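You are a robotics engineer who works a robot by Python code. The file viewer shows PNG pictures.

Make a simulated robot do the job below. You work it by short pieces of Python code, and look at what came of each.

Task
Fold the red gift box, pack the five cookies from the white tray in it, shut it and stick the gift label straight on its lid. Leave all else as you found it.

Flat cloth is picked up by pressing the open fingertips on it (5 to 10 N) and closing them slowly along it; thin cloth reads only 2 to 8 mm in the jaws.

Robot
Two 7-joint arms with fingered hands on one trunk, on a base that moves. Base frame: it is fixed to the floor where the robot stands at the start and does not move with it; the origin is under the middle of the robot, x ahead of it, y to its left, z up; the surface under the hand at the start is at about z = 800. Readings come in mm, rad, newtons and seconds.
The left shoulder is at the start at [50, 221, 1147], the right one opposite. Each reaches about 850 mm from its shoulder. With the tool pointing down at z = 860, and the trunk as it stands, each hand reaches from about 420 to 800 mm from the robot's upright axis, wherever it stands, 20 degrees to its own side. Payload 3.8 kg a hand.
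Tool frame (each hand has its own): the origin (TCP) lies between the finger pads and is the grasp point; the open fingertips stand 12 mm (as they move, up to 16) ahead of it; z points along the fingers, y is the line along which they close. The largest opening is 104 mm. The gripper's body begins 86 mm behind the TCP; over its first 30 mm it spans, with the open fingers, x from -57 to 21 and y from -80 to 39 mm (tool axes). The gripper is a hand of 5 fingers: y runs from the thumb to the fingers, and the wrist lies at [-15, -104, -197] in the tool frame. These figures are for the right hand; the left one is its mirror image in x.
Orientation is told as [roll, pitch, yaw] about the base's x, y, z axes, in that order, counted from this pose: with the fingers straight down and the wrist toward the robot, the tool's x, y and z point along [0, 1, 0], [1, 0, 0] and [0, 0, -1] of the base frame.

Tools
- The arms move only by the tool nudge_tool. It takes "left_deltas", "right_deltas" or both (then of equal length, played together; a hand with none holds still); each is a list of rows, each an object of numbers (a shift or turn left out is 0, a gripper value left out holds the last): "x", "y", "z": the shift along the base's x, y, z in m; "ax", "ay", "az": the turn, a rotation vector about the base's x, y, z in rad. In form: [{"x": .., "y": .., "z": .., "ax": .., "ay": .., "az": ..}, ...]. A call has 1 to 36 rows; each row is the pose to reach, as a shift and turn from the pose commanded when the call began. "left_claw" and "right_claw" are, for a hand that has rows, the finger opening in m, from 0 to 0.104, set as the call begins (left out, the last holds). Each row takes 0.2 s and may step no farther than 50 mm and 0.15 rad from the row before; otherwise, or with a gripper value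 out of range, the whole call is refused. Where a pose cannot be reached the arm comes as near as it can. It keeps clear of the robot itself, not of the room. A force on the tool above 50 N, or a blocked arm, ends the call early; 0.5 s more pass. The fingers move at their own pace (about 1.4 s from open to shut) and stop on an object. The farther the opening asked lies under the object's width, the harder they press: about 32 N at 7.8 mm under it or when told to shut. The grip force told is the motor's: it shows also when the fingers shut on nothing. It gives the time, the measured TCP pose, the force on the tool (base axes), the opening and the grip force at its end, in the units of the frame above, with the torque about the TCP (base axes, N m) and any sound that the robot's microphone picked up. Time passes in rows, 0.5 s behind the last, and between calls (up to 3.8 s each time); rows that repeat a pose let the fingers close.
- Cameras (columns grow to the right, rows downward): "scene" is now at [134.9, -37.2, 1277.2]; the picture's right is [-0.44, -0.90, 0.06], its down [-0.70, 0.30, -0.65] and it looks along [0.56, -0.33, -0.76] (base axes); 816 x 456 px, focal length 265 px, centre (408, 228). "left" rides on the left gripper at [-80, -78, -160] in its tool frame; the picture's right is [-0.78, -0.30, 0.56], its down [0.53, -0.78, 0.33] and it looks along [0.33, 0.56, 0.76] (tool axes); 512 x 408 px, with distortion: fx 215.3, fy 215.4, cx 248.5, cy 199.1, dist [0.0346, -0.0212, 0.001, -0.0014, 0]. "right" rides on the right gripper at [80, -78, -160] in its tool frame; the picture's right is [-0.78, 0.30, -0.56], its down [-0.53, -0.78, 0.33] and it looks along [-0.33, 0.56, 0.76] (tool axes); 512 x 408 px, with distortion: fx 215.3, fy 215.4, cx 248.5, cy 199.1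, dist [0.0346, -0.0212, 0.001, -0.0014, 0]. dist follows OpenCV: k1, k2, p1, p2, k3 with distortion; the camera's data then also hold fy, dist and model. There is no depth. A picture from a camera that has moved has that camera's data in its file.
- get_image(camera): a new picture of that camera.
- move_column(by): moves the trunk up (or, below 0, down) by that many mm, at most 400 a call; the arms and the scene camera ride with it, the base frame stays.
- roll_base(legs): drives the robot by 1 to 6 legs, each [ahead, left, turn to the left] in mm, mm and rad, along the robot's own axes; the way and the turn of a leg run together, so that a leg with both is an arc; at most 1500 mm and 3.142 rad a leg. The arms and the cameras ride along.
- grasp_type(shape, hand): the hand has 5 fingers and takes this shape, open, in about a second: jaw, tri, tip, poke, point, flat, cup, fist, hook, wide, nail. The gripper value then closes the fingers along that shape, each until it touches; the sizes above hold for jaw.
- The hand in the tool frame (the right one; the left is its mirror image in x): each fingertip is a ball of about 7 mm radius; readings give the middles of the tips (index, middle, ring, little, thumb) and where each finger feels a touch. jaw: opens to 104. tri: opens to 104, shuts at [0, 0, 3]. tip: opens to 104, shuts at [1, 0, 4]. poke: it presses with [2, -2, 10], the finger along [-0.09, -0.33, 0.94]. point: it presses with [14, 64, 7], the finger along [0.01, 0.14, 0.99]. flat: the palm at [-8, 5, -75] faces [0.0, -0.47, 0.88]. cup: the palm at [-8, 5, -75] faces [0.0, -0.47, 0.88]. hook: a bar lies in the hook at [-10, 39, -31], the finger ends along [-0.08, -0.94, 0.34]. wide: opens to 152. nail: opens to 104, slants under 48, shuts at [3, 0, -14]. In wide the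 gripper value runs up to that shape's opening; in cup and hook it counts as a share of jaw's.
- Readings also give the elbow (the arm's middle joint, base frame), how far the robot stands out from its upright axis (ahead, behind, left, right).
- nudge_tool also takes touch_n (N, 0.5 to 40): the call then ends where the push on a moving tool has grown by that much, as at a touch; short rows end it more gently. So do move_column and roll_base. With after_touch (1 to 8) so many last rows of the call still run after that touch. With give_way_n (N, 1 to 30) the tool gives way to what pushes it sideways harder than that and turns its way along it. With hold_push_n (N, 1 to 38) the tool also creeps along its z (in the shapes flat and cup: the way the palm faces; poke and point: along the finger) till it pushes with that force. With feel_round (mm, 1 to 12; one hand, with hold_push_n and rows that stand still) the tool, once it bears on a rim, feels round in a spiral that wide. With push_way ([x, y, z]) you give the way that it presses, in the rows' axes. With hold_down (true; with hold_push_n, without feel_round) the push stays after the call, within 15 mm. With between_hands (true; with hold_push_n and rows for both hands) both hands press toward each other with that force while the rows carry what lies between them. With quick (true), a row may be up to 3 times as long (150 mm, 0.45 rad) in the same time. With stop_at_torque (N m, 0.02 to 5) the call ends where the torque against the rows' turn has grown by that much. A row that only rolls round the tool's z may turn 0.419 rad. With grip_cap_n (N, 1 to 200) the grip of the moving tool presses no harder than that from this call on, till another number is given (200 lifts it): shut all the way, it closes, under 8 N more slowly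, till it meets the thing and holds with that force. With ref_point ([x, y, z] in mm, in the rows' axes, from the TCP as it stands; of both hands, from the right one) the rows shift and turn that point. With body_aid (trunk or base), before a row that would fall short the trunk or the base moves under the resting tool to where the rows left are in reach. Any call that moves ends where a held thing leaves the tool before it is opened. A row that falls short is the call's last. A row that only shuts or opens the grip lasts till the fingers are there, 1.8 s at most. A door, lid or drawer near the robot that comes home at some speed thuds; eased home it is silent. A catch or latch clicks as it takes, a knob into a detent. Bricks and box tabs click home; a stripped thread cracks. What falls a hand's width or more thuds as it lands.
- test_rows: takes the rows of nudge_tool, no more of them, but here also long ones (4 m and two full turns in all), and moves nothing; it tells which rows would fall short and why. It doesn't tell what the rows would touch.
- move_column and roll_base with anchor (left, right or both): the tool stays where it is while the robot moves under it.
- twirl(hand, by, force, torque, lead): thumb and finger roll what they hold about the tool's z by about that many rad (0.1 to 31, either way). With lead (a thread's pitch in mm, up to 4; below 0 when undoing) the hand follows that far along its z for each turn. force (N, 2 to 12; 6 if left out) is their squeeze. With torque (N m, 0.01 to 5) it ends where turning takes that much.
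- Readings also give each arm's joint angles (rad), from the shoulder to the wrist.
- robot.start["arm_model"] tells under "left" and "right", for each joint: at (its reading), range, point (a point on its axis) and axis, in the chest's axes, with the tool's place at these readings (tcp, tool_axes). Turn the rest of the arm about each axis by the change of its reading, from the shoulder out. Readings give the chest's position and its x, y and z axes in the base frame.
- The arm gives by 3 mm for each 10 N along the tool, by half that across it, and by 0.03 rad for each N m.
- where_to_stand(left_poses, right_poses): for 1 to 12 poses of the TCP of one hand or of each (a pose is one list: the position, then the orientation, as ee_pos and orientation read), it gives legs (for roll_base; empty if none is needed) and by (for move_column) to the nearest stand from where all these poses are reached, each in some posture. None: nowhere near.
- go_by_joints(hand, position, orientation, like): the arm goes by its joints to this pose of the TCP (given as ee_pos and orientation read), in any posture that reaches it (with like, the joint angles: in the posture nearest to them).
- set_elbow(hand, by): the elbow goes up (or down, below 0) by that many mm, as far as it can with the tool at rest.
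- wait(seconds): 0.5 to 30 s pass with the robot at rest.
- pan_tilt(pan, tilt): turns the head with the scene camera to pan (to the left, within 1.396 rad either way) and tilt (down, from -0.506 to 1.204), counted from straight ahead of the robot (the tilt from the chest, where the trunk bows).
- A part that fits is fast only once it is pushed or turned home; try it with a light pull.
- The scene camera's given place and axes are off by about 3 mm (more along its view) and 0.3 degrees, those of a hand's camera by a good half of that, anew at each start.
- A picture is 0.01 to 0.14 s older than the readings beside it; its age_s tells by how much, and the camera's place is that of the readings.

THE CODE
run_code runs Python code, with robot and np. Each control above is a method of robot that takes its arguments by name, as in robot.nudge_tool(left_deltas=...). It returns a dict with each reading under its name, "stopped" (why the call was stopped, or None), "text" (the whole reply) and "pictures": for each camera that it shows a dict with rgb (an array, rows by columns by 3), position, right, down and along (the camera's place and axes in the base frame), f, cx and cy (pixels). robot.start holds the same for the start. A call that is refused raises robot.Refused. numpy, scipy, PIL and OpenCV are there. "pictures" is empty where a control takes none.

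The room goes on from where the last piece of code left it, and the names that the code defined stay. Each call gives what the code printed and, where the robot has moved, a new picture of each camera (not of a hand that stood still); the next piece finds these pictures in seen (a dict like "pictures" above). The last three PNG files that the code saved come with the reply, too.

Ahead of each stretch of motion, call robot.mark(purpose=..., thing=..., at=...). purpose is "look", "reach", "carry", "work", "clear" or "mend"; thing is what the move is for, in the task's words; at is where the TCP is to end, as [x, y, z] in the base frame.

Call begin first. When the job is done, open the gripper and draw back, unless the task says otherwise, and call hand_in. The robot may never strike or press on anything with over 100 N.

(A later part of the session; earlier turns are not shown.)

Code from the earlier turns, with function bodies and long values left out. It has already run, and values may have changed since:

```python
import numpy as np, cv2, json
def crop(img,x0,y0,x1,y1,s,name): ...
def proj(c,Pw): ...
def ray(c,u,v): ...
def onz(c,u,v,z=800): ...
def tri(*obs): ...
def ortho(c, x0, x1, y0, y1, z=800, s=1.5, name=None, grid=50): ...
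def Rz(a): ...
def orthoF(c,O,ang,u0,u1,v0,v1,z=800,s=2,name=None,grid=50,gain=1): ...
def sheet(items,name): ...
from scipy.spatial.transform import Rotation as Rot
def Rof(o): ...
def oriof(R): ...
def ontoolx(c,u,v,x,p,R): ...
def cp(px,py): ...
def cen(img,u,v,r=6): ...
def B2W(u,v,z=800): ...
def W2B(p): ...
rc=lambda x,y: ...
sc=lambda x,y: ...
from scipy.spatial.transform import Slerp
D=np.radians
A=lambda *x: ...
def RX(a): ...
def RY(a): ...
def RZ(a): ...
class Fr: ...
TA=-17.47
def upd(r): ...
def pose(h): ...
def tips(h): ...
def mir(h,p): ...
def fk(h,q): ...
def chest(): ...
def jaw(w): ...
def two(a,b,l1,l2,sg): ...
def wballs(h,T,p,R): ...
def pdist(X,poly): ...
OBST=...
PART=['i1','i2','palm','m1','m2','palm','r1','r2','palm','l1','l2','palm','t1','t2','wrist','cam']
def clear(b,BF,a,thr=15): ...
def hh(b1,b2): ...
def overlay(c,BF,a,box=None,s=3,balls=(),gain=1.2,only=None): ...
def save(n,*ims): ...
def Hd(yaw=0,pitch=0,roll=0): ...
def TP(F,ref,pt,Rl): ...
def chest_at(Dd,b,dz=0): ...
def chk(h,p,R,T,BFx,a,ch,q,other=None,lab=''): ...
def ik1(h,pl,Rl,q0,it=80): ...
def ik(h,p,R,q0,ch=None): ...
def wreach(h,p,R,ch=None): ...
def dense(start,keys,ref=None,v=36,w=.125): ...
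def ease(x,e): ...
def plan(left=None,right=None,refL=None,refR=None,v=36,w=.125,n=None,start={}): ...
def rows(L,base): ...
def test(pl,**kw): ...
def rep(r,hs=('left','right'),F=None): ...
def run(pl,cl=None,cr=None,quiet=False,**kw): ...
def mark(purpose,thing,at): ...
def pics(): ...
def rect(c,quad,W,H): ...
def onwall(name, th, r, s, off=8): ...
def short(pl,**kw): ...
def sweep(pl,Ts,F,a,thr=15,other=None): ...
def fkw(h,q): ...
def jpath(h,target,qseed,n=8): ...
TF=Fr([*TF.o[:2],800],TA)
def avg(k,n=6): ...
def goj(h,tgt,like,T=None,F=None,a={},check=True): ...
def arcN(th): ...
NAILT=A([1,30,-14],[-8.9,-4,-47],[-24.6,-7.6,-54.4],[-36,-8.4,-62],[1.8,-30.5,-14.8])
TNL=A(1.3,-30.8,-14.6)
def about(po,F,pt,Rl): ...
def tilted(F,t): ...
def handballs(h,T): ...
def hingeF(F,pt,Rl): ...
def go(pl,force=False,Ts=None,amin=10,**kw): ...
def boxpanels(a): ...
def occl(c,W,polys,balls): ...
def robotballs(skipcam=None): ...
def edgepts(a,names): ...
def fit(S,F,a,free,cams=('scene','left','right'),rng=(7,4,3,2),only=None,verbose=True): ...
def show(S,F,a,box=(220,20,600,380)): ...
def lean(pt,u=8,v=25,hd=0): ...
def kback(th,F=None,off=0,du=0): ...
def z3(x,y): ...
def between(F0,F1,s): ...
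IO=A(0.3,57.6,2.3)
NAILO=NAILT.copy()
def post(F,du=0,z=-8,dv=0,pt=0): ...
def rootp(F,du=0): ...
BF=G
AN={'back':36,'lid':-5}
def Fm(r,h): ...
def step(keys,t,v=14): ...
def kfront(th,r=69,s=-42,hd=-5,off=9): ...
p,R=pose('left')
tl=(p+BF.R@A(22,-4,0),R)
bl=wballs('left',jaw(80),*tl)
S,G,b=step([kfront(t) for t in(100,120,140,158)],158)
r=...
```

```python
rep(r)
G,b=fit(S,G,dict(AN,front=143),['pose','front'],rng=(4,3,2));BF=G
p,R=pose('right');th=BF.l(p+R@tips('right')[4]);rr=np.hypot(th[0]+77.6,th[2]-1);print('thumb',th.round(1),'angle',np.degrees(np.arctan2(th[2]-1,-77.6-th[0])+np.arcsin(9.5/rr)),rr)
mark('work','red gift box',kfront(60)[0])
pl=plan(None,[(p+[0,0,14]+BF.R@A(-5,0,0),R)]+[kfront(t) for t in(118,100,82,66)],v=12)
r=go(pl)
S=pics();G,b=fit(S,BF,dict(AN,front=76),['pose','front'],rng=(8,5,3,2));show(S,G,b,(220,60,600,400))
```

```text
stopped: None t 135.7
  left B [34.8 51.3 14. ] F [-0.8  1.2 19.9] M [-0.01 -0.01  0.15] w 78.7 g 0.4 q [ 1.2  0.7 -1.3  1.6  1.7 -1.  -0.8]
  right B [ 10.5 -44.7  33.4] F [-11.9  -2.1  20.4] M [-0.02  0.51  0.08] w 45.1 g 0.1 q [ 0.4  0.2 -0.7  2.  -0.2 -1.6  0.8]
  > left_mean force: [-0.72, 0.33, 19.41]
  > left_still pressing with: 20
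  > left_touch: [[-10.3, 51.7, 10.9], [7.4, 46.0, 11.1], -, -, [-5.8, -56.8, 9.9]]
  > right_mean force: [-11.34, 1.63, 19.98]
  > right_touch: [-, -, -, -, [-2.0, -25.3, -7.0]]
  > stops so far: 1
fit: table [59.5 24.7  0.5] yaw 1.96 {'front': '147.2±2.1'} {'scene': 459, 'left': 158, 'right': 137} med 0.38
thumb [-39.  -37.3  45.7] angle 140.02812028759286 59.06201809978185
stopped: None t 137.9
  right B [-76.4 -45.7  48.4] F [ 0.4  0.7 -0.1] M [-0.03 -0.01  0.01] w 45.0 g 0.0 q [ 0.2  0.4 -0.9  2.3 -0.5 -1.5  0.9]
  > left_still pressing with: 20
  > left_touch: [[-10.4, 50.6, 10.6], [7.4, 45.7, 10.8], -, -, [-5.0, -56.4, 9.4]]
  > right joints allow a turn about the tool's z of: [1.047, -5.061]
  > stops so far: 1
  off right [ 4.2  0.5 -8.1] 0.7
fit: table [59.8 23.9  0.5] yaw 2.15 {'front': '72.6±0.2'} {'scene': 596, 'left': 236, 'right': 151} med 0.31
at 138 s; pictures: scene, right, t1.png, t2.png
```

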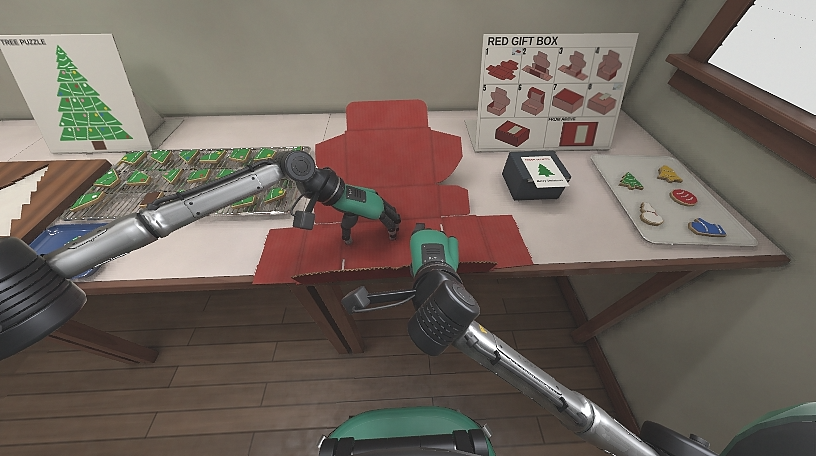

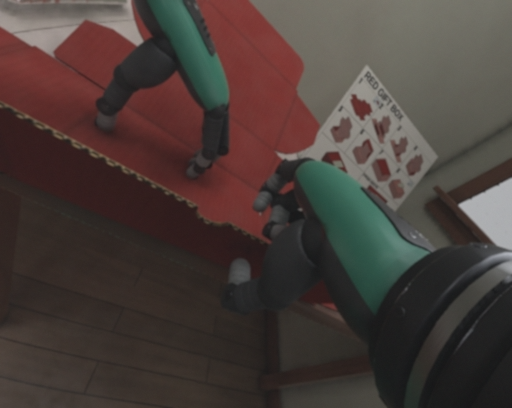

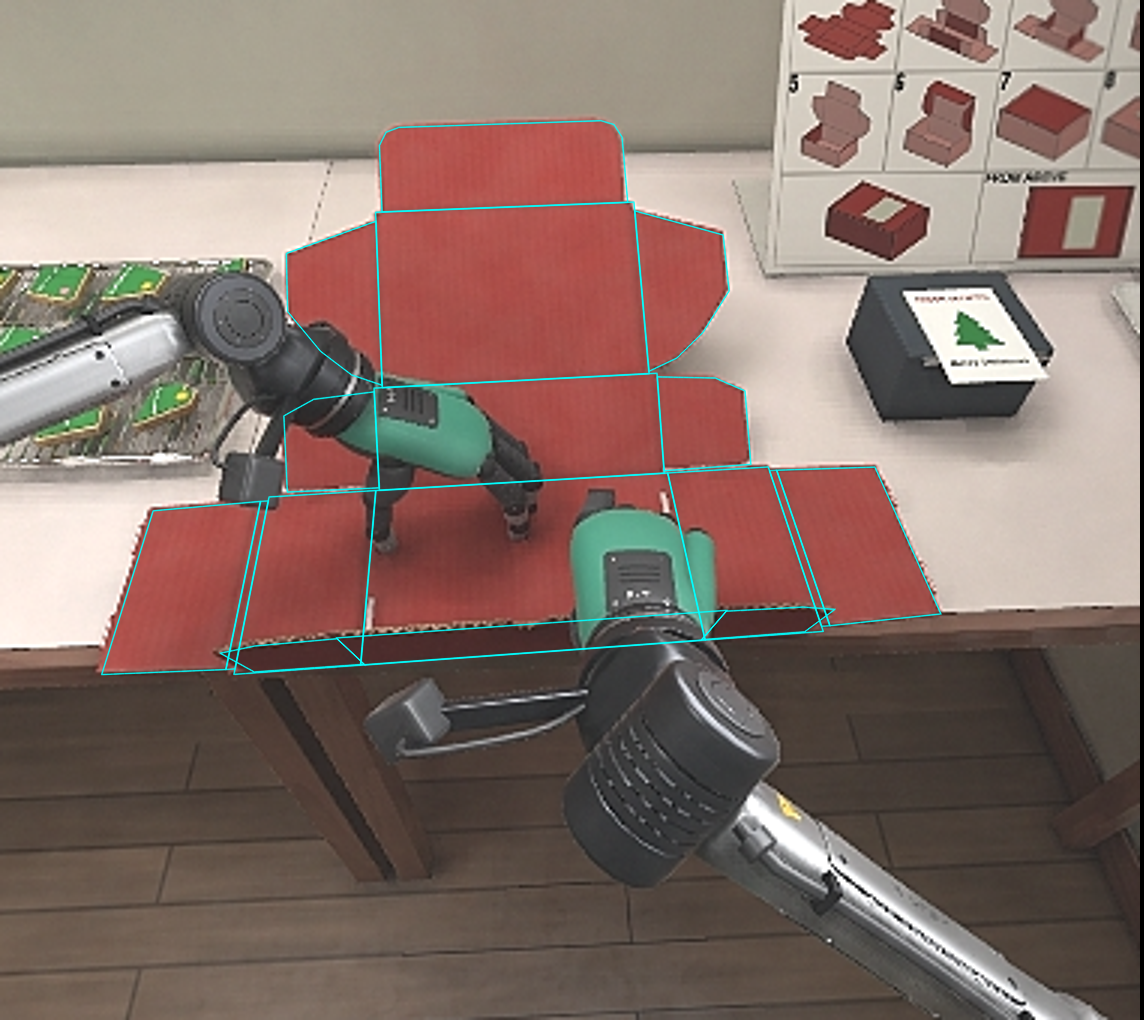

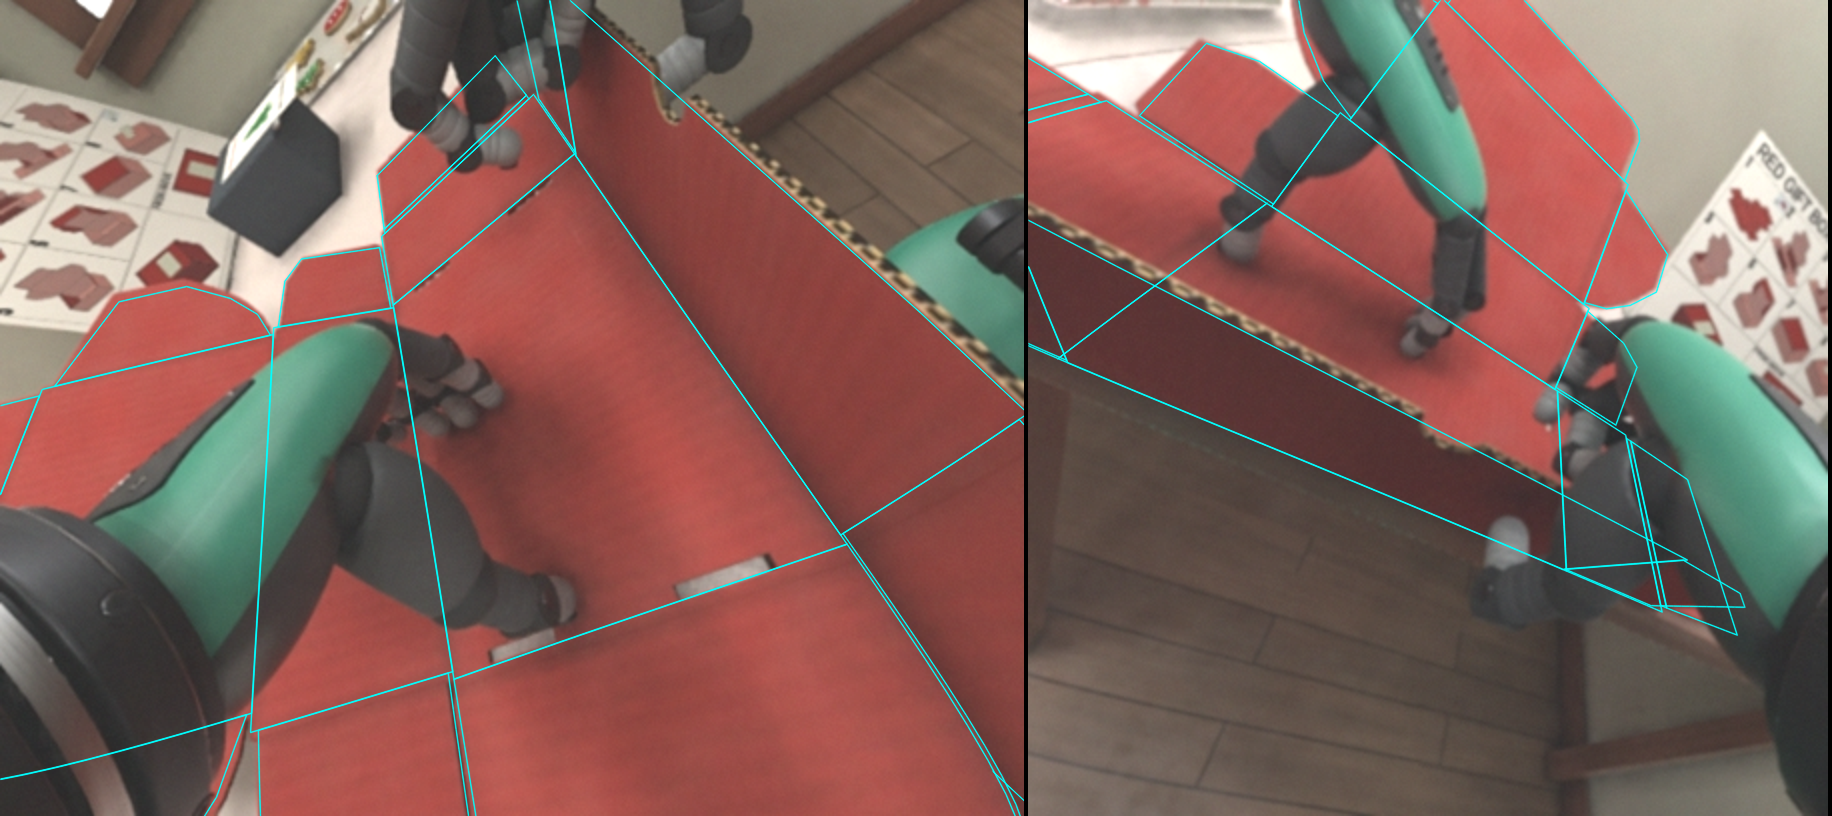

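```python
BF=G;AN={'back':36,'lid':-5,'front':73}
B3=Fr(TF.w([44,26,.5]),TA)
HS0=np.array([[0,0,1],[1,0,0],[0,1,0.]]).T
def Hs(roll,down,yaw): return RY(-roll)@RZ(-yaw)@RX(-down)@HS0
def klid(th,F,off=0,dv=0,r=176):
    c,s=np.cos(D(th)),np.sin(D(th));o=9+off
    return TP(F,IO,[77.6+r*c+o*s,-163+dv,1+r*s-o*c],Hs(np.interp(th,[35,90,147],[-12,0,28]),np.interp(th,[35,90,147],[14,12,12]),np.interp(th,[35,90,147],[12,4,0])))
HOLDS=TP(B3,[0,0,12.2],[14,243,2.5],Hd(0));bl=wballs('left',jaw(80),*HOLDS)
q=np.array([.9,.4,-.4,1.,0,-1,0])
for t in(33,50,70,90,110,130,147):
    a=dict(AN,back=min(t-3,140),lid=4 if t>40 else -3,dustR=6 if t>40 else 0)
    q,b=chk('right',*klid(t,B3),NAILO,B3,a,None,q,bl,lab=str(t));print('      noidx',clear(b[b[:,4]!=1],B3,a,25),' L',clear(bl,B3,a,25))
```

```text
33 r err 0 0.00 q [ 0.6 -0.   0.3  1.4  0.9 -1.2  0.5] mg 0.39 elb [-270. -230.  100.] {'dustR': (-3, 'i2')} (333, 't2', 'cam')
      noidx {'dustR': (19, 'r1'), 'disp': (23, 'palm')}  L {'ridgeL': (24, 'i2'), 'inL': (2, 'm2'), 'rack': (10, 'm2'), 'table': (4, 'm2')}
50 r err 0 0.00 q [ 0.5  0.   0.3  1.6  1.  -1.3  0.5] mg 0.41 elb [-290. -240.   90.] {'dustR': (-3, 'i2')} (314, 't2', 'cam')
      noidx {'dustR': (8, 'i1')}  L {'ridgeL': (24, 'i2'), 'inL': (2, 'm2'), 'rack': (10, 'm2'), 'table': (4, 'm2')}
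70 r err 0 0.00 q [ 0.4  0.   0.3  1.8  1.1 -1.3  0.5] mg 0.44 elb [-320. -250.   80.] {'dustR': (0, 'i2')} (296, 't2', 'cam')
      noidx {'dustR': (8, 'i1')}  L {'ridgeL': (24, 'i2'), 'inL': (2, 'm2'), 'rack': (10, 'm2'), 'table': (4, 'm2')}
90 r err 0 0.00 q [ 0.2  0.   0.3  2.   1.2 -1.3  0.5] mg 0.45 elb [-370. -250.   70.] {'dustR': (2, 'i2')} (288, 't2', 'cam')
      noidx {'dustR': (9, 'i1')}  L {'ridgeL': (24, 'i2'), 'inL': (2, 'm2'), 'rack': (10, 'm2'), 'table': (4, 'm2')}
110 r err 0 0.00 q [-0.   0.   0.4  2.1  1.4 -1.3  0.2] mg 0.38 elb [-440. -240.   60.] {'dustR': (4, 'i2')} (290, 't2', 'cam')
      noidx {'dustR': (11, 'i1')}  L {'ridgeL': (24, 'i2'), 'inL': (2, 'm2'), 'rack': (10, 'm2'), 'table': (4, 'm2')}
130 r err 0 0.00 q [-0.2 -0.   0.4  2.1  1.7 -1.3 -0.2] mg 0.36 elb [-490. -230.   70.] {'dustR': (4, 'i2')} (299, 'i2', 'cam')
      noidx {'dustR': (12, 'i1')}  L {'dustL': (-3, 'cam'), 'ridgeL': (24, 'i2'), 'inL': (2, 'm2'), 'rack': (10, 'm2'), 'table': (4, 'm2')}
147 r err 0 0.00 q [-0.3 -0.1  0.4  2.   1.8 -1.3 -0.5] mg 0.34 elb [-520. -220.   80.] {'frontR': (9, 'r2'), 'dustR': (-8, 'i2')} (303, 'i2', 'cam')
      noidx {'frontR': (9, 'r2'), 'dustR': (9, 'i1')}  L {'ridgeL': (24, 'i2'), 'inL': (2, 'm2'), 'rack': (10, 'm2'), 'table': (4, 'm2')}
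at 138 s; pictures: none, as the robot has not moved
```

```python
import inspect
S=pics();show(S,BF,AN);save('t3.png',S['scene']['rgb'])
```

```text
at 138 s; pictures: t1.png, t2.png, t3.png
```

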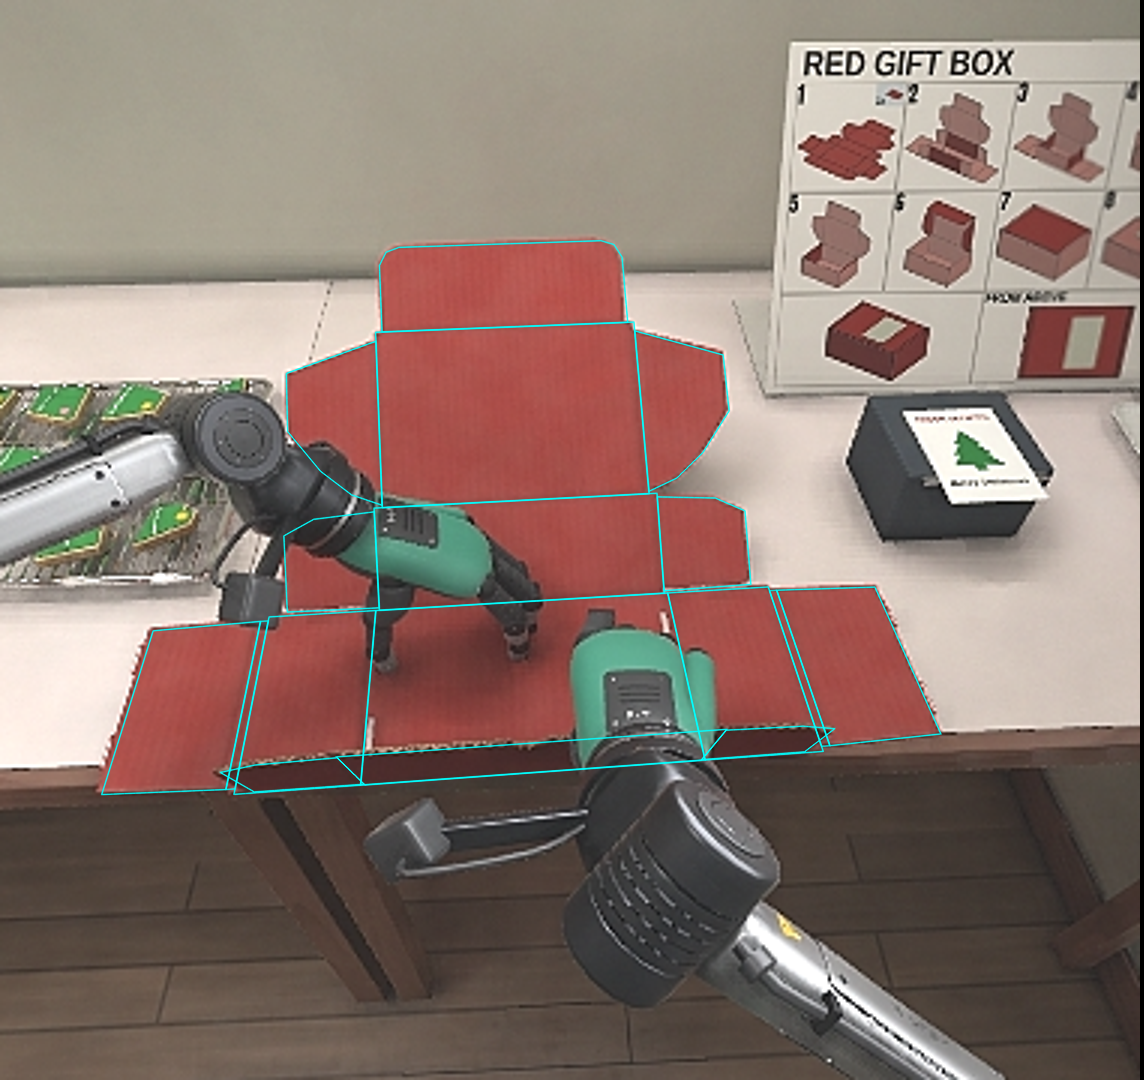

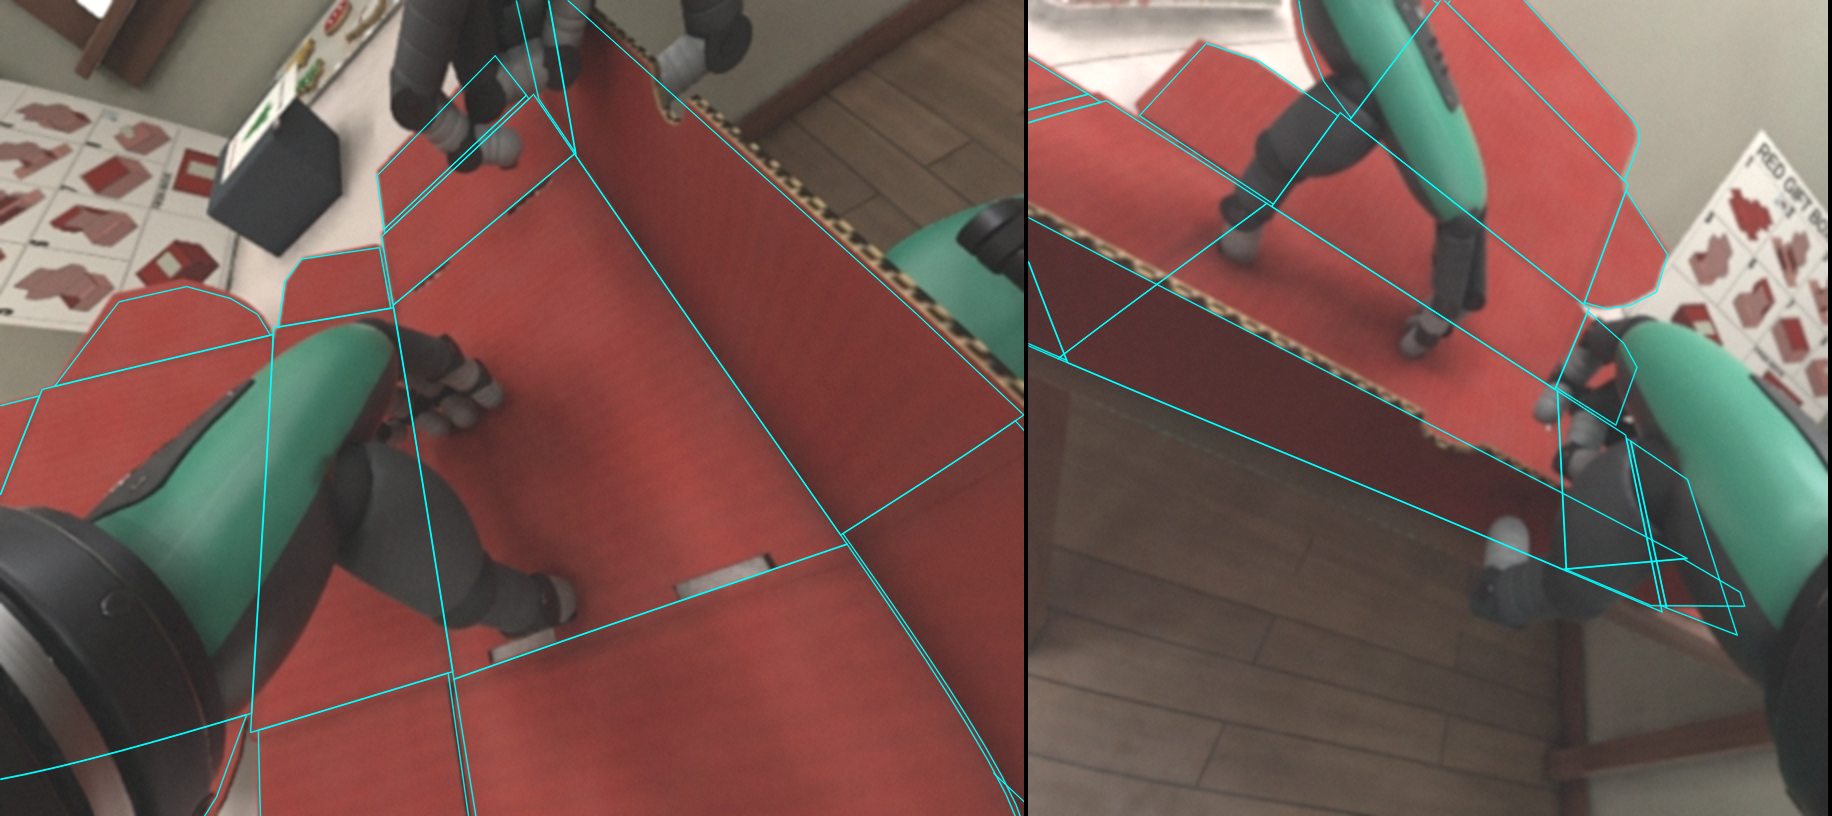

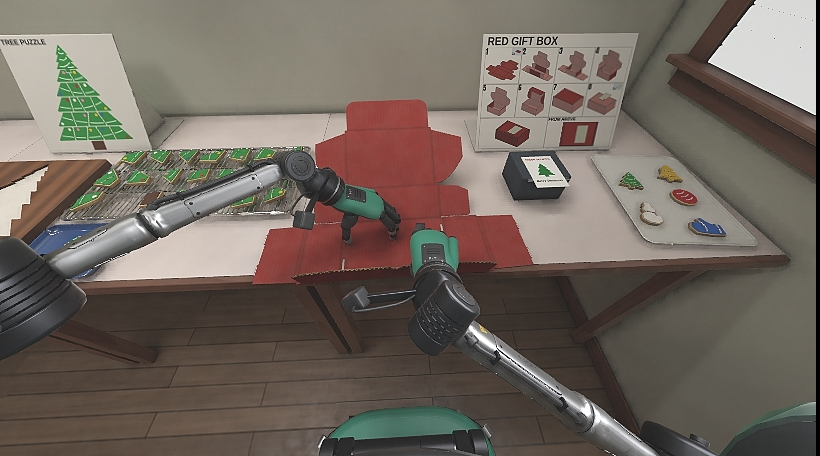

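```python
G,b=fit(S,BF,AN,['pose','front','back','lid'])
TJ=jaw(80)
for hd,u0,v0 in [(-35,2,248),(-30,2,250),(-40,0,248)]:
    H=TP(BF,[0,0,0],[u0,v0,13.3],Hd(hd))
    bl=wballs('left',TJ,*H)
    print(hd,u0,v0,'tips',BF.l(H[0]+mir('left',TJ)@H[1].T).round(0).tolist(), 'reach',round(wreach('left',*H)))
    out={}
    for th in range(36,146,6):
        for k,v in clear(bl,BF,dict(AN,back=min(th,140),lid=8),30).items():
            if v[0]<out.get(k,(99,))[0]: out[k]=v+(th,)
    print('   ',out)
q=np.array([0.6,0,0.3,1.4,0.9,-1.2,0.5])
for dv in (0,10):
  for th in [25,33,45,60,75,90,105,120,135,147]:
    po=klid(th,BF,dv=dv);q,e1,e2,pts=ik('right',*po,q)
    bl=wballs('right',NAILO,*po)
    print(dv,th,q.round(1),round(e1),round(wreach('right',*po)),clear(bl,BF,dict(AN,back=max(th,33),lid=0),30))
```

```text
fit: table [59.7 24.   0.5] yaw 2.16 {'front': '72.7±0.2', 'back': '36.4±0.5', 'lid': '-5.1±0.7'} {'scene': 597, 'left': 219, 'right': 140} med 0.31
-35 2 248 tips [[37.0, 216.0, 10.0], [47.0, 230.0, 9.0], [57.0, 243.0, 13.0], [64.0, 257.0, 31.0], [-37.0, 276.0, 11.0]] reach 391
    {'sideL': (10, 'i2', 36), 'ridgeL': (5, 'i2', 36), 'inL': (0, 'm2', 36), 'rack': (7, 'l2', 36), 'table': (3, 'm2', 36), 'backL': (16, 'i1', 126)}
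-30 2 250 tips [[40.0, 221.0, 10.0], [48.0, 236.0, 9.0], [57.0, 250.0, 13.0], [63.0, 264.0, 31.0], [-40.0, 274.0, 11.0]] reach 384
    {'sideL': (14, 'i2', 36), 'ridgeL': (9, 'i2', 36), 'inL': (0, 'm2', 36), 'rack': (8, 'l2', 36), 'table': (3, 'm2', 36), 'backL': (21, 'i1', 126)}
-40 0 248 tips [[32.0, 213.0, 10.0], [43.0, 226.0, 9.0], [55.0, 238.0, 13.0], [63.0, 251.0, 31.0], [-37.0, 279.0, 11.0]] reach 396
    {'sideL': (7, 'i2', 36), 'ridgeL': (3, 'i2', 36), 'inL': (0, 'm2', 36), 'rack': (8, 'l2', 36), 'table': (3, 'm2', 36), 'backL': (13, 'i1', 126)}
0 25 [ 0.7  0.   0.3  1.2  1.  -1.1  0.3] 0 551 {'dustR': (5, 'm2'), 'disp': (12, 'wrist'), 'label': (13, 'wrist')}
0 33 [ 0.7  0.   0.2  1.3  1.  -1.2  0.4] 0 533 {'dustR': (-7, 'i2'), 'disp': (25, 'palm')}
0 45 [ 0.6  0.1  0.2  1.4  1.  -1.2  0.5] 0 509 {'dustR': (-7, 'i2')}
0 60 [ 0.5  0.1  0.2  1.6  1.1 -1.3  0.5] 0 476 {'dustR': (-6, 'i2')}
0 75 [ 0.4  0.1  0.3  1.8  1.2 -1.3  0.5] 0 441 {'dustR': (-5, 'i2')}
0 90 [ 0.3  0.1  0.3  1.9  1.3 -1.3  0.5] 0 410 {'dustR': (-3, 'i2')}
0 105 [ 0.1  0.1  0.4  2.   1.4 -1.3  0.3] 0 384 {'dustR': (-2, 'i2')}
0 120 [-0.   0.   0.4  2.   1.6 -1.3  0. ] 0 375 {'dustR': (0, 'i2')}
0 135 [-0.2  0.   0.4  2.   1.7 -1.3 -0.3] 0 384 {'frontR': (26, 'l2'), 'dustR': (1, 'i2')}
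0 147 [-0.2  0.   0.4  1.9  1.8 -1.3 -0.5] 0 405 {'frontR': (9, 'r2'), 'dustR': (1, 'i2')}
10 25 [ 0.7  0.2  0.   1.2  1.2 -1.   0.4] 0 549 {'backR': (26, 'l2'), 'dustR': (-2, 'm2'), 'disp': (17, 'wrist'), 'label': (18, 'wrist')}
10 33 [ 0.6  0.2  0.   1.3  1.2 -1.   0.5] 0 531 {'dustR': (-8, 'i2')}
10 45 [ 0.6  0.2  0.   1.4  1.2 -1.   0.6] 0 506 {'dustR': (-9, 'i2')}
10 60 [ 0.5  0.3  0.1  1.6  1.2 -1.1  0.6] 0 473 {'dustR': (-7, 'i2')}
10 75 [ 0.4  0.3  0.1  1.8  1.3 -1.1  0.6] 0 439 {'dustR': (-9, 'i2')}
10 90 [ 0.2  0.3  0.2  1.9  1.4 -1.1  0.5] 0 406 {'dustR': (-6, 'i2')}
10 105 [ 0.   0.2  0.2  2.   1.5 -1.1  0.3] 0 381 {'dustR': (-5, 'i2')}
10 120 [-0.1  0.2  0.3  2.1  1.7 -1.1  0. ] 0 371 {'dustR': (-3, 'i2')}
10 135 [-0.2  0.1  0.3  2.   1.8 -1.2 -0.3] 0 380 {'frontR': (17, 'l2'), 'dustR': (-1, 'i2')}
10 147 [-0.3  0.1  0.4  1.9  1.9 -1.2 -0.5] 0 401 {'frontR': (-1, 'r2'), 'dustR': (1, 'i2')}
at 138 s; pictures: none, as the robot has not moved
```

```python
OBST['label']=(A(148,-378,76),A(266,-293,86));OBST['disp']=(A(183,-392,0),A(293,-273,84))
def klid(th,F,off=0,dv=0,r=178):
    c,s=np.cos(D(th)),np.sin(D(th));o=9+off
    return TP(F,IO,[77.6+r*c+o*s,-158+dv,1+r*s-o*c],Hs(np.interp(th,[30,90,147],[-20,0,30]),np.interp(th,[30,60,147],[17,12,12]),np.interp(th,[30,90,147],[22,5,0])))
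q=np.array([0.6,0,0.3,1.4,0.9,-1.2,0.5])
for th,off,dv in [(40,0,-45),(31,10,-42),(31,18,-36),(31,20,-18),(31,20,0),(33,10,0),(45,0,0),(60,0,0),(90,0,0),(120,0,0),(135,0,-3),(147,0,-6)]:
    po=klid(th,BF,off,dv);q,e1,e2,pts=ik('right',*po,q)
    bl=wballs('right',NAILO,*po)
    print(th,off,dv,q.round(1),round(e1),round(wreach('right',*po)),clear(bl,BF,AN if th<41 else dict(AN,back=th,lid=0),35),'elb',TF.l(pts[3]).round())
```

```text
40 0 -45 [ 0.6  0.1  0.3  1.5  0.8 -1.2  0.7] 0 504 {'dustR': (16, 'i2'), 'disp': (15, 'palm'), 'label': (29, 'palm')} elb [-210. -226.  114.]
31 10 -42 [ 0.7  0.1  0.2  1.3  0.7 -1.2  0.7] 0 526 {'dustR': (24, 'i2'), 'disp': (10, 'palm'), 'label': (30, 'palm')} elb [-198. -228.  122.]
31 18 -36 [ 0.7  0.1  0.2  1.3  0.7 -1.1  0.7] 0 531 {'dustR': (23, 'm2'), 'disp': (15, 'palm')} elb [-197. -228.  123.]
31 20 -18 [ 0.7  0.1  0.1  1.3  0.7 -1.1  0.7] 0 529 {'dustR': (6, 'm2'), 'disp': (33, 'palm')} elb [-199. -223.  121.]
31 20 0 [ 0.7  0.   0.1  1.3  0.7 -1.1  0.8] 0 526 {'backR': (28, 'l2'), 'dustR': (-8, 'm2')} elb [-201. -219.  119.]
33 10 0 [ 0.6  0.1  0.1  1.4  0.7 -1.1  0.8] 0 515 {'backR': (33, 'l2'), 'dustR': (-7, 'i2')} elb [-206. -224.  116.]
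45 0 0 [ 0.6  0.1  0.1  1.6  0.9 -1.1  0.8] 0 485 {'dustR': (-7, 'i2')} elb [-226. -232.  104.]
60 0 0 [ 0.5  0.1  0.2  1.7  1.  -1.2  0.7] 0 457 {'dustR': (-9, 'i2')} elb [-252. -240.   91.]
90 0 0 [ 0.2  0.2  0.3  1.9  1.3 -1.2  0.5] 0 403 {'dustR': (-4, 'i2')} elb [-313. -255.   73.]
120 0 0 [-0.1  0.1  0.4  2.1  1.6 -1.2 -0. ] 0 372 {'dustR': (-1, 'i2')} elb [-406. -232.   65.]
135 0 -3 [-0.2  0.   0.4  2.   1.8 -1.3 -0.3] 0 384 {'frontR': (24, 'l2'), 'dustR': (0, 'i2')} elb [-437. -222.   69.]
147 0 -6 [-0.2  0.   0.4  1.9  1.9 -1.3 -0.6] 0 409 {'frontR': (10, 'r2'), 'dustR': (1, 'i2')} elb [-449. -219.   72.]
at 138 s; pictures: none, as the robot has not moved
```

```python
def clear2(b,F,a,thr=15):
    out={};X=F.l(b[:,:3])
    for n,poly in boxpanels(a).items():
        d=pdist(X,poly)-b[:,3]-1.5
        for k in np.unique(b[:,4]):
            m=d[b[:,4]==k].min()
            if m<thr: 
                key=n+':'+PART[int(k)];out[key]=min(out.get(key,99),round(float(m)))
    X=TF.l(b[:,:3])
    for n,(lo,hi) in OBST.items():
        d=np.linalg.norm(np.maximum(np.maximum(lo-X,X-hi),0),axis=1)-b[:,3];i=d.argmin()
        if d[i]<thr: out[n+':'+PART[int(b[i,4])]]=round(float(d[i]))
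    return out
def klid(th,F,off=0,dv=0,r=178):
    c,s=np.cos(D(th)),np.sin(D(th));o=9+off
    return TP(F,IO,[77.6+r*c+o*s,-162+dv,1+r*s-o*c],Hs(np.interp(th,[30,90,147],[-20,0,30]),np.interp(th,[30,60,147],[12,10,12]),np.interp(th,[30,90,147],[16,3,0])))
for th,off,dv in [(38,0,-36),(31,10,-34),(31,18,-30),(31,18,-15),(31,16,-4),(33,6,-2),(45,4,0),(60,4,0),(90,2,0),(120,0,0),(135,0,0),(147,0,0)]:
    po=klid(th,BF,off,dv);q,e1,e2,pts=ik('right',*po,q)
    bl=wballs('right',NAILO,*po)
    print(th,off,dv,q.round(1),round(e1),clear2(bl,BF,AN if th<41 else dict(AN,back=th,lid=0),25))
```

```text
38 0 -36 [ 0.6  0.3  0.   1.3  1.2 -1.1  0.7] 0 {'dustR:i2': 9, 'disp:palm': 8}
31 10 -34 [ 0.7  0.3 -0.   1.2  1.2 -1.   0.7] 0 {'dustR:i2': 21, 'disp:palm': 5, 'label:palm': 24}
31 18 -30 [ 0.7  0.3 -0.   1.2  1.2 -1.   0.7] 0 {'disp:palm': 7, 'label:wrist': 24}
31 18 -15 [ 0.7  0.3 -0.1  1.2  1.1 -1.   0.7] 0 {'dustR:i1': 22, 'dustR:i2': 19, 'dustR:m1': 15, 'dustR:m2': 11, 'dustR:r1': 25, 'dustR:r2': 24, 'disp:palm': 21}
31 16 -4 [ 0.7  0.3 -0.1  1.2  1.1 -1.   0.7] 0 {'dustR:i1': 12, 'dustR:i2': 11, 'dustR:m1': 4, 'dustR:m2': 1, 'dustR:r1': 16, 'dustR:r2': 15}
33 6 -2 [ 0.7  0.3 -0.1  1.3  1.1 -1.   0.8] 0 {'dustR:i1': 7, 'dustR:i2': -3, 'dustR:m1': 5, 'dustR:m2': 6, 'dustR:r1': 11, 'dustR:r2': 11}
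45 4 0 [ 0.6  0.3 -0.   1.4  1.2 -1.   0.7] 0 {'dustR:i1': 6, 'dustR:i2': -5, 'dustR:m1': 9, 'dustR:m2': 10, 'dustR:r1': 11, 'dustR:r2': 12}
60 4 0 [ 0.5  0.3  0.   1.6  1.3 -1.   0.7] 0 {'dustR:i1': 6, 'dustR:i2': -3, 'dustR:m1': 11, 'dustR:m2': 12, 'dustR:r1': 13, 'dustR:r2': 13}
90 2 0 [ 0.2  0.4  0.2  1.9  1.5 -1.1  0.5] 0 {'dustR:i1': 7, 'dustR:i2': -1, 'dustR:m1': 15, 'dustR:m2': 15, 'dustR:r1': 20, 'dustR:r2': 21}
120 0 0 [-0.1  0.2  0.3  2.   1.7 -1.1 -0. ] 0 {'dustR:i1': 8, 'dustR:i2': -1, 'dustR:m1': 16, 'dustR:m2': 16}
135 0 0 [-0.2  0.1  0.4  2.   1.9 -1.2 -0.3] 0 {'frontR:l2': 25, 'dustR:i1': 9, 'dustR:i2': 0, 'dustR:m1': 15, 'dustR:m2': 16}
147 0 0 [-0.3  0.1  0.4  1.9  1.9 -1.3 -0.6] 0 {'frontR:m1': 21, 'frontR:m2': 14, 'frontR:r1': 14, 'frontR:r2': 8, 'frontR:l1': 24, 'frontR:l2': 21, 'dustR:i1': 9, 'dustR:i2': 0, 'dustR:m1': 14, 'dustR:m2': 15}
at 138 s; pictures: none, as the robot has not moved
```

```python
def kl(th,F,off,dv,r,ro,dn,yw):
    c,s=np.cos(D(th)),np.sin(D(th));o=9+off
    return TP(F,IO,[77.6+r*c+o*s,-162+dv,1+r*s-o*c],Hs(ro,dn,yw))
res=[]
for ro in (-30,-20,-10,0):
  for dn in (12,18,24,30):
    for yw in (16,24,32,40):
      for r in (165,178):
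        ds=[]
        for off,dv in ((-10,-32),(8,-30),(16,-22)):
            c_=clear2(wballs('right',NAILO,*kl(32,BF,off,dv,r,ro,dn,yw)),BF,AN,60)
            ds.append((min([v for k,v in c_.items() if k[:4] in('disp','labe','tabl')]+[60]),min([v for k,v in c_.items() if k[:4] not in('disp','labe','tabl')]+[60])))
        ds=np.array(ds).min(0);res.append((min(ds[0],ds[1]*3.),ds.tolist(),ro,dn,yw,r))
res.sort(key=lambda x:-x[0])
for x in res[:12]: print(x)
```

```text
(np.int64(12), [12, 4], -30, 12, 16, 165)
(np.float64(12.0), [14, 4], -30, 12, 16, 178)
(np.float64(12.0), [22, 4], -30, 12, 24, 165)
(np.float64(12.0), [23, 4], -30, 12, 24, 178)
(np.float64(12.0), [32, 4], -30, 12, 32, 165)
(np.float64(12.0), [34, 4], -30, 12, 32, 178)
(np.float64(12.0), [44, 4], -30, 12, 40, 165)
(np.float64(12.0), [46, 4], -30, 12, 40, 178)
(np.int64(12), [12, 4], -30, 18, 16, 165)
(np.float64(12.0), [15, 4], -30, 18, 16, 178)
(np.float64(12.0), [22, 4], -30, 18, 24, 165)
(np.float64(12.0), [25, 4], -30, 18, 24, 178)
at 138 s; pictures: none, as the robot has not moved
```

```python
def klid(th,F,off=0,dv=0,r=180):
    return kl(th,F,off,dv,r,np.interp(th,[32,90,147],[-25,0,30]),np.interp(th,[32,60,147],[12,10,12]),np.interp(th,[32,70,100,147],[30,8,2,0]))
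for th,off,dv in [(32,-25,-38),(32,6,-34),(32,22,-26),(32,22,-8),(33,12,-2),(45,8,0),(60,5,0),(90,2,0),(120,0,0),(140,0,0)]:
    po=klid(th,BF,off,dv);q,e1,e2,pts=ik('right',*po,q)
    print(th,off,dv,q.round(1),round(e1),clear2(wballs('right',NAILO,*po),BF,AN if th<41 else dict(AN,back=th,lid=0),25))
pR,RR=pose('right');pL,RL=pose('left')
HOLD=TP(BF,[0,0,0],[0,249,13.3],Hd(-32))
up=lambda po,z,du=0,dv=0:(po[0]+BF.R@A(du,dv,z),po[1])
pre=klid(32,BF,-25,-38)
sl=Slerp([0,1],Rot.from_matrix([RR,pre[1]]))
kR=[up((pR,RR),62,-12,-4),(BF.w([-20,-130,150]),sl(.4).as_matrix()),(BF.w([100,-205,150]),sl(.85).as_matrix()),pre,klid(32,BF,6,-34),klid(32,BF,22,-26),klid(32,BF,22,-8)]
sl=Slerp([0,1],Rot.from_matrix([RL,HOLD[1]]))
kL=[up((pL,RL),22,0,8),(BF.w([6,150,45]),sl(.5).as_matrix()),up(HOLD,20,0,-8),up(HOLD,5)]
plR=plan(None,kR,v=34);plL=plan(kL,None,v=22)
N=len(plR['right']);print(N,len(plL['left']))
plL=plan(kL,None,n=N-4);pl={'left':plL['left']+plL['left'][-1:]*4,'right':plR['right']}
print(short(pl));print(sweep(pl,{'left':jaw(80),'right':NAILO},BF,AN,20))
```

```text
32 -25 -38 [ 0.6  0.2 -0.   1.6  0.7 -1.1  1.2] 0 {'dustR:i2': 13}
32 6 -34 [ 0.6  0.2 -0.1  1.5  0.7 -1.   1.1] 0 {'dustR:i2': 15}
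32 22 -26 [ 0.6  0.2 -0.1  1.4  0.7 -1.   1.1] 0 {'dustR:i2': 23, 'dustR:m1': 15, 'dustR:m2': 10, 'dustR:r1': 21, 'dustR:r2': 19}
32 22 -8 [ 0.6  0.2 -0.1  1.4  0.7 -1.   1.2] 0 {'dustR:i1': 9, 'dustR:i2': 9, 'dustR:m1': -3, 'dustR:m2': -4, 'dustR:r1': 7, 'dustR:r2': 5, 'dustR:l1': 25, 'dustR:l2': 23}
33 12 -2 [ 0.6  0.2 -0.1  1.5  0.7 -1.   1.2] 0 {'dustR:i1': 2, 'dustR:i2': -4, 'dustR:m1': 2, 'dustR:m2': 2, 'dustR:r1': 3, 'dustR:r2': 3, 'dustR:l1': 21, 'dustR:l2': 21}
45 8 0 [ 0.6  0.3 -0.1  1.6  0.9 -1.   1. ] 0 {'dustR:i1': 4, 'dustR:i2': -4, 'dustR:m1': 8, 'dustR:m2': 8, 'dustR:r1': 8, 'dustR:r2': 9, 'dustR:l1': 25}
60 5 0 [ 0.5  0.3  0.   1.7  1.2 -1.   0.8] 0 {'dustR:i1': 5, 'dustR:i2': -4, 'dustR:m1': 11, 'dustR:m2': 12, 'dustR:r1': 13, 'dustR:r2': 13}
90 2 0 [ 0.2  0.4  0.2  1.9  1.5 -1.1  0.5] 0 {'dustR:i1': 7, 'dustR:i2': -2, 'dustR:m1': 15, 'dustR:m2': 15, 'dustR:r1': 21, 'dustR:r2': 21}
120 0 0 [-0.1  0.2  0.3  2.   1.7 -1.1 -0. ] 0 {'dustR:i1': 8, 'dustR:i2': -1, 'dustR:m1': 16, 'dustR:m2': 16}
140 0 0 [-0.2  0.1  0.4  2.   1.9 -1.2 -0.4] 0 {'frontR:r2': 14, 'frontR:l2': 20, 'dustR:i1': 9, 'dustR:i2': 0, 'dustR:m1': 15, 'dustR:m2': 15}
17 12
N=17 every row is in reach
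{'l:base': (13, 't2', 0), 'l:sideL': (15, 'i2', 12), 'l:table': (8, 'm2', 12), 'r:front': (12, 'r2', 0), 'hands': (57, 'i1', 'i2', 0), 'l:ridgeL': (10, 'i2', 12), 'l:inL': (5, 'm2', 12), 'l:rack': (10, 'l2', 12), 'r:dustR': (-4, 'm2', 16)}
at 138 s; pictures: scene
```

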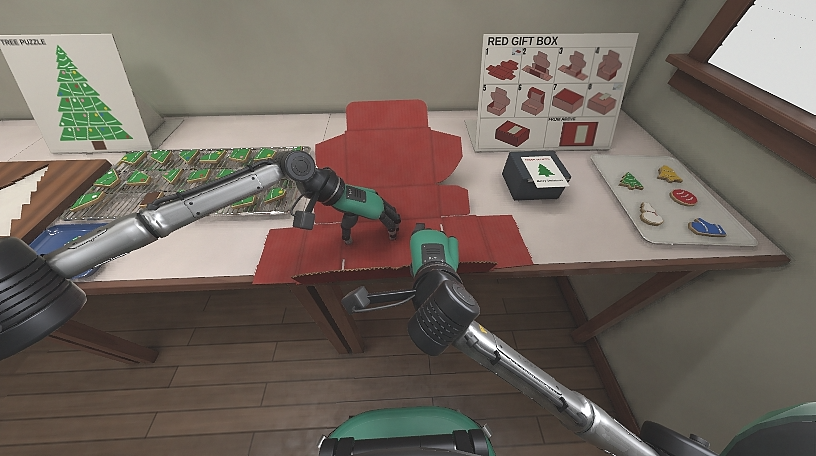

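```python
CO={'left':np.zeros(3),'right':np.zeros(3)}   # commanded minus measured
def run(pl,cl=None,cr=None,quiet=False,co=None,**kw):
    N=len(next(iter(pl.values())));base={h:(pose(h)[0]+np.array((co or {}).get(h,[0,0,0]),float),pose(h)[1]) for h in pl};k=int(np.ceil(N/36));cut=np.linspace(0,N,k+1).round().astype(int)
    for a,b in zip(cut,cut[1:]):
        args={h+'_deltas':rows(L[a:b],base[h]) for h,L in pl.items()}
        if a==0:
            if cl is not None: args['left_claw']=cl/1000
            if cr is not None: args['right_claw']=cr/1000
        r=upd(robot.nudge_tool(**args,**kw));base={h:L[b-1] for h,L in pl.items()}
        if r.get('stopped'): break
    if not quiet: rep(r,tuple(pl))
    for h,L in pl.items():
        p,R=pose(h);e=np.linalg.norm(p-L[-1][0]);er=np.degrees(Rot.from_matrix(R@L[-1][1].T).magnitude())
        if e>1.5 or er>1.2: print('  off',h,(BF.R.T@(p-L[-1][0])).round(1),round(er,1))
    return r
kR=kR[:-2]+[klid(32,BF,18,-27),klid(32,BF,18,-15)]
plR=plan(None,kR,v=34);N=len(plR['right'])
plL=plan(kL,None,n=N-4);pl={'left':plL['left']+plL['left'][-1:]*4,'right':plR['right']}
print(sweep(pl,{'left':jaw(80),'right':NAILO},BF,AN,12))
mark('reach','red gift box: lid and back wall',pl['right'][-1][0])
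r=go(pl,Ts={'left':jaw(80),'right':NAILO},amin=6,cr=104,co={'left':[0,0,-11]})
S=pics();G,b=fit(S,BF,AN,['pose','back','lid']);show(S,G,b,(180,20,620,380))
```

```text
{'r:front': (11, 'r2', 0), 'hands': (57, 'i1', 'i2', 0), 'l:ridgeL': (10, 'i2', 12), 'l:inL': (5, 'm2', 12), 'l:rack': (10, 'l2', 12), 'l:table': (8, 'm2', 12), 'r:dustR': (4, 'm2', 16)}
stopped: None t 142.5
  left B [ -1.8 252.5  17.7] F [0.6 0.2 0.1] M [-0.02 -0.01  0.  ] w 80.2 g 0.1 q [ 1.1  1.3 -1.3  2.   1.2 -0.7  0.2]
  right B [ 196.4 -150.4   94.5] F [-0.1  0.7 -0.2] M [ 0.01  0.   -0.02] w 96.7 g 0.1 q [ 0.6  0.2 -0.1  1.4  0.7 -1.   1.1]
  > left joints allow a turn about the tool's z of: [3.142, -2.618]
  > right joints allow a turn about the tool's z of: [1.571, -1.571]
  > stops so far: 1
  off left [-1.8  3.5 -0.6] 0.7
  off right [-2.  -0.2 -0.7] 0.4
fit: table [59.8 23.7  0.5] yaw 2.42 {'back': '34.5±0.3', 'lid': '-2.5±0.5'} {'scene': 830, 'left': 183, 'right': 107} med 0.33
at 143 s; pictures: scene, right, left, t1.png, t2.png
```

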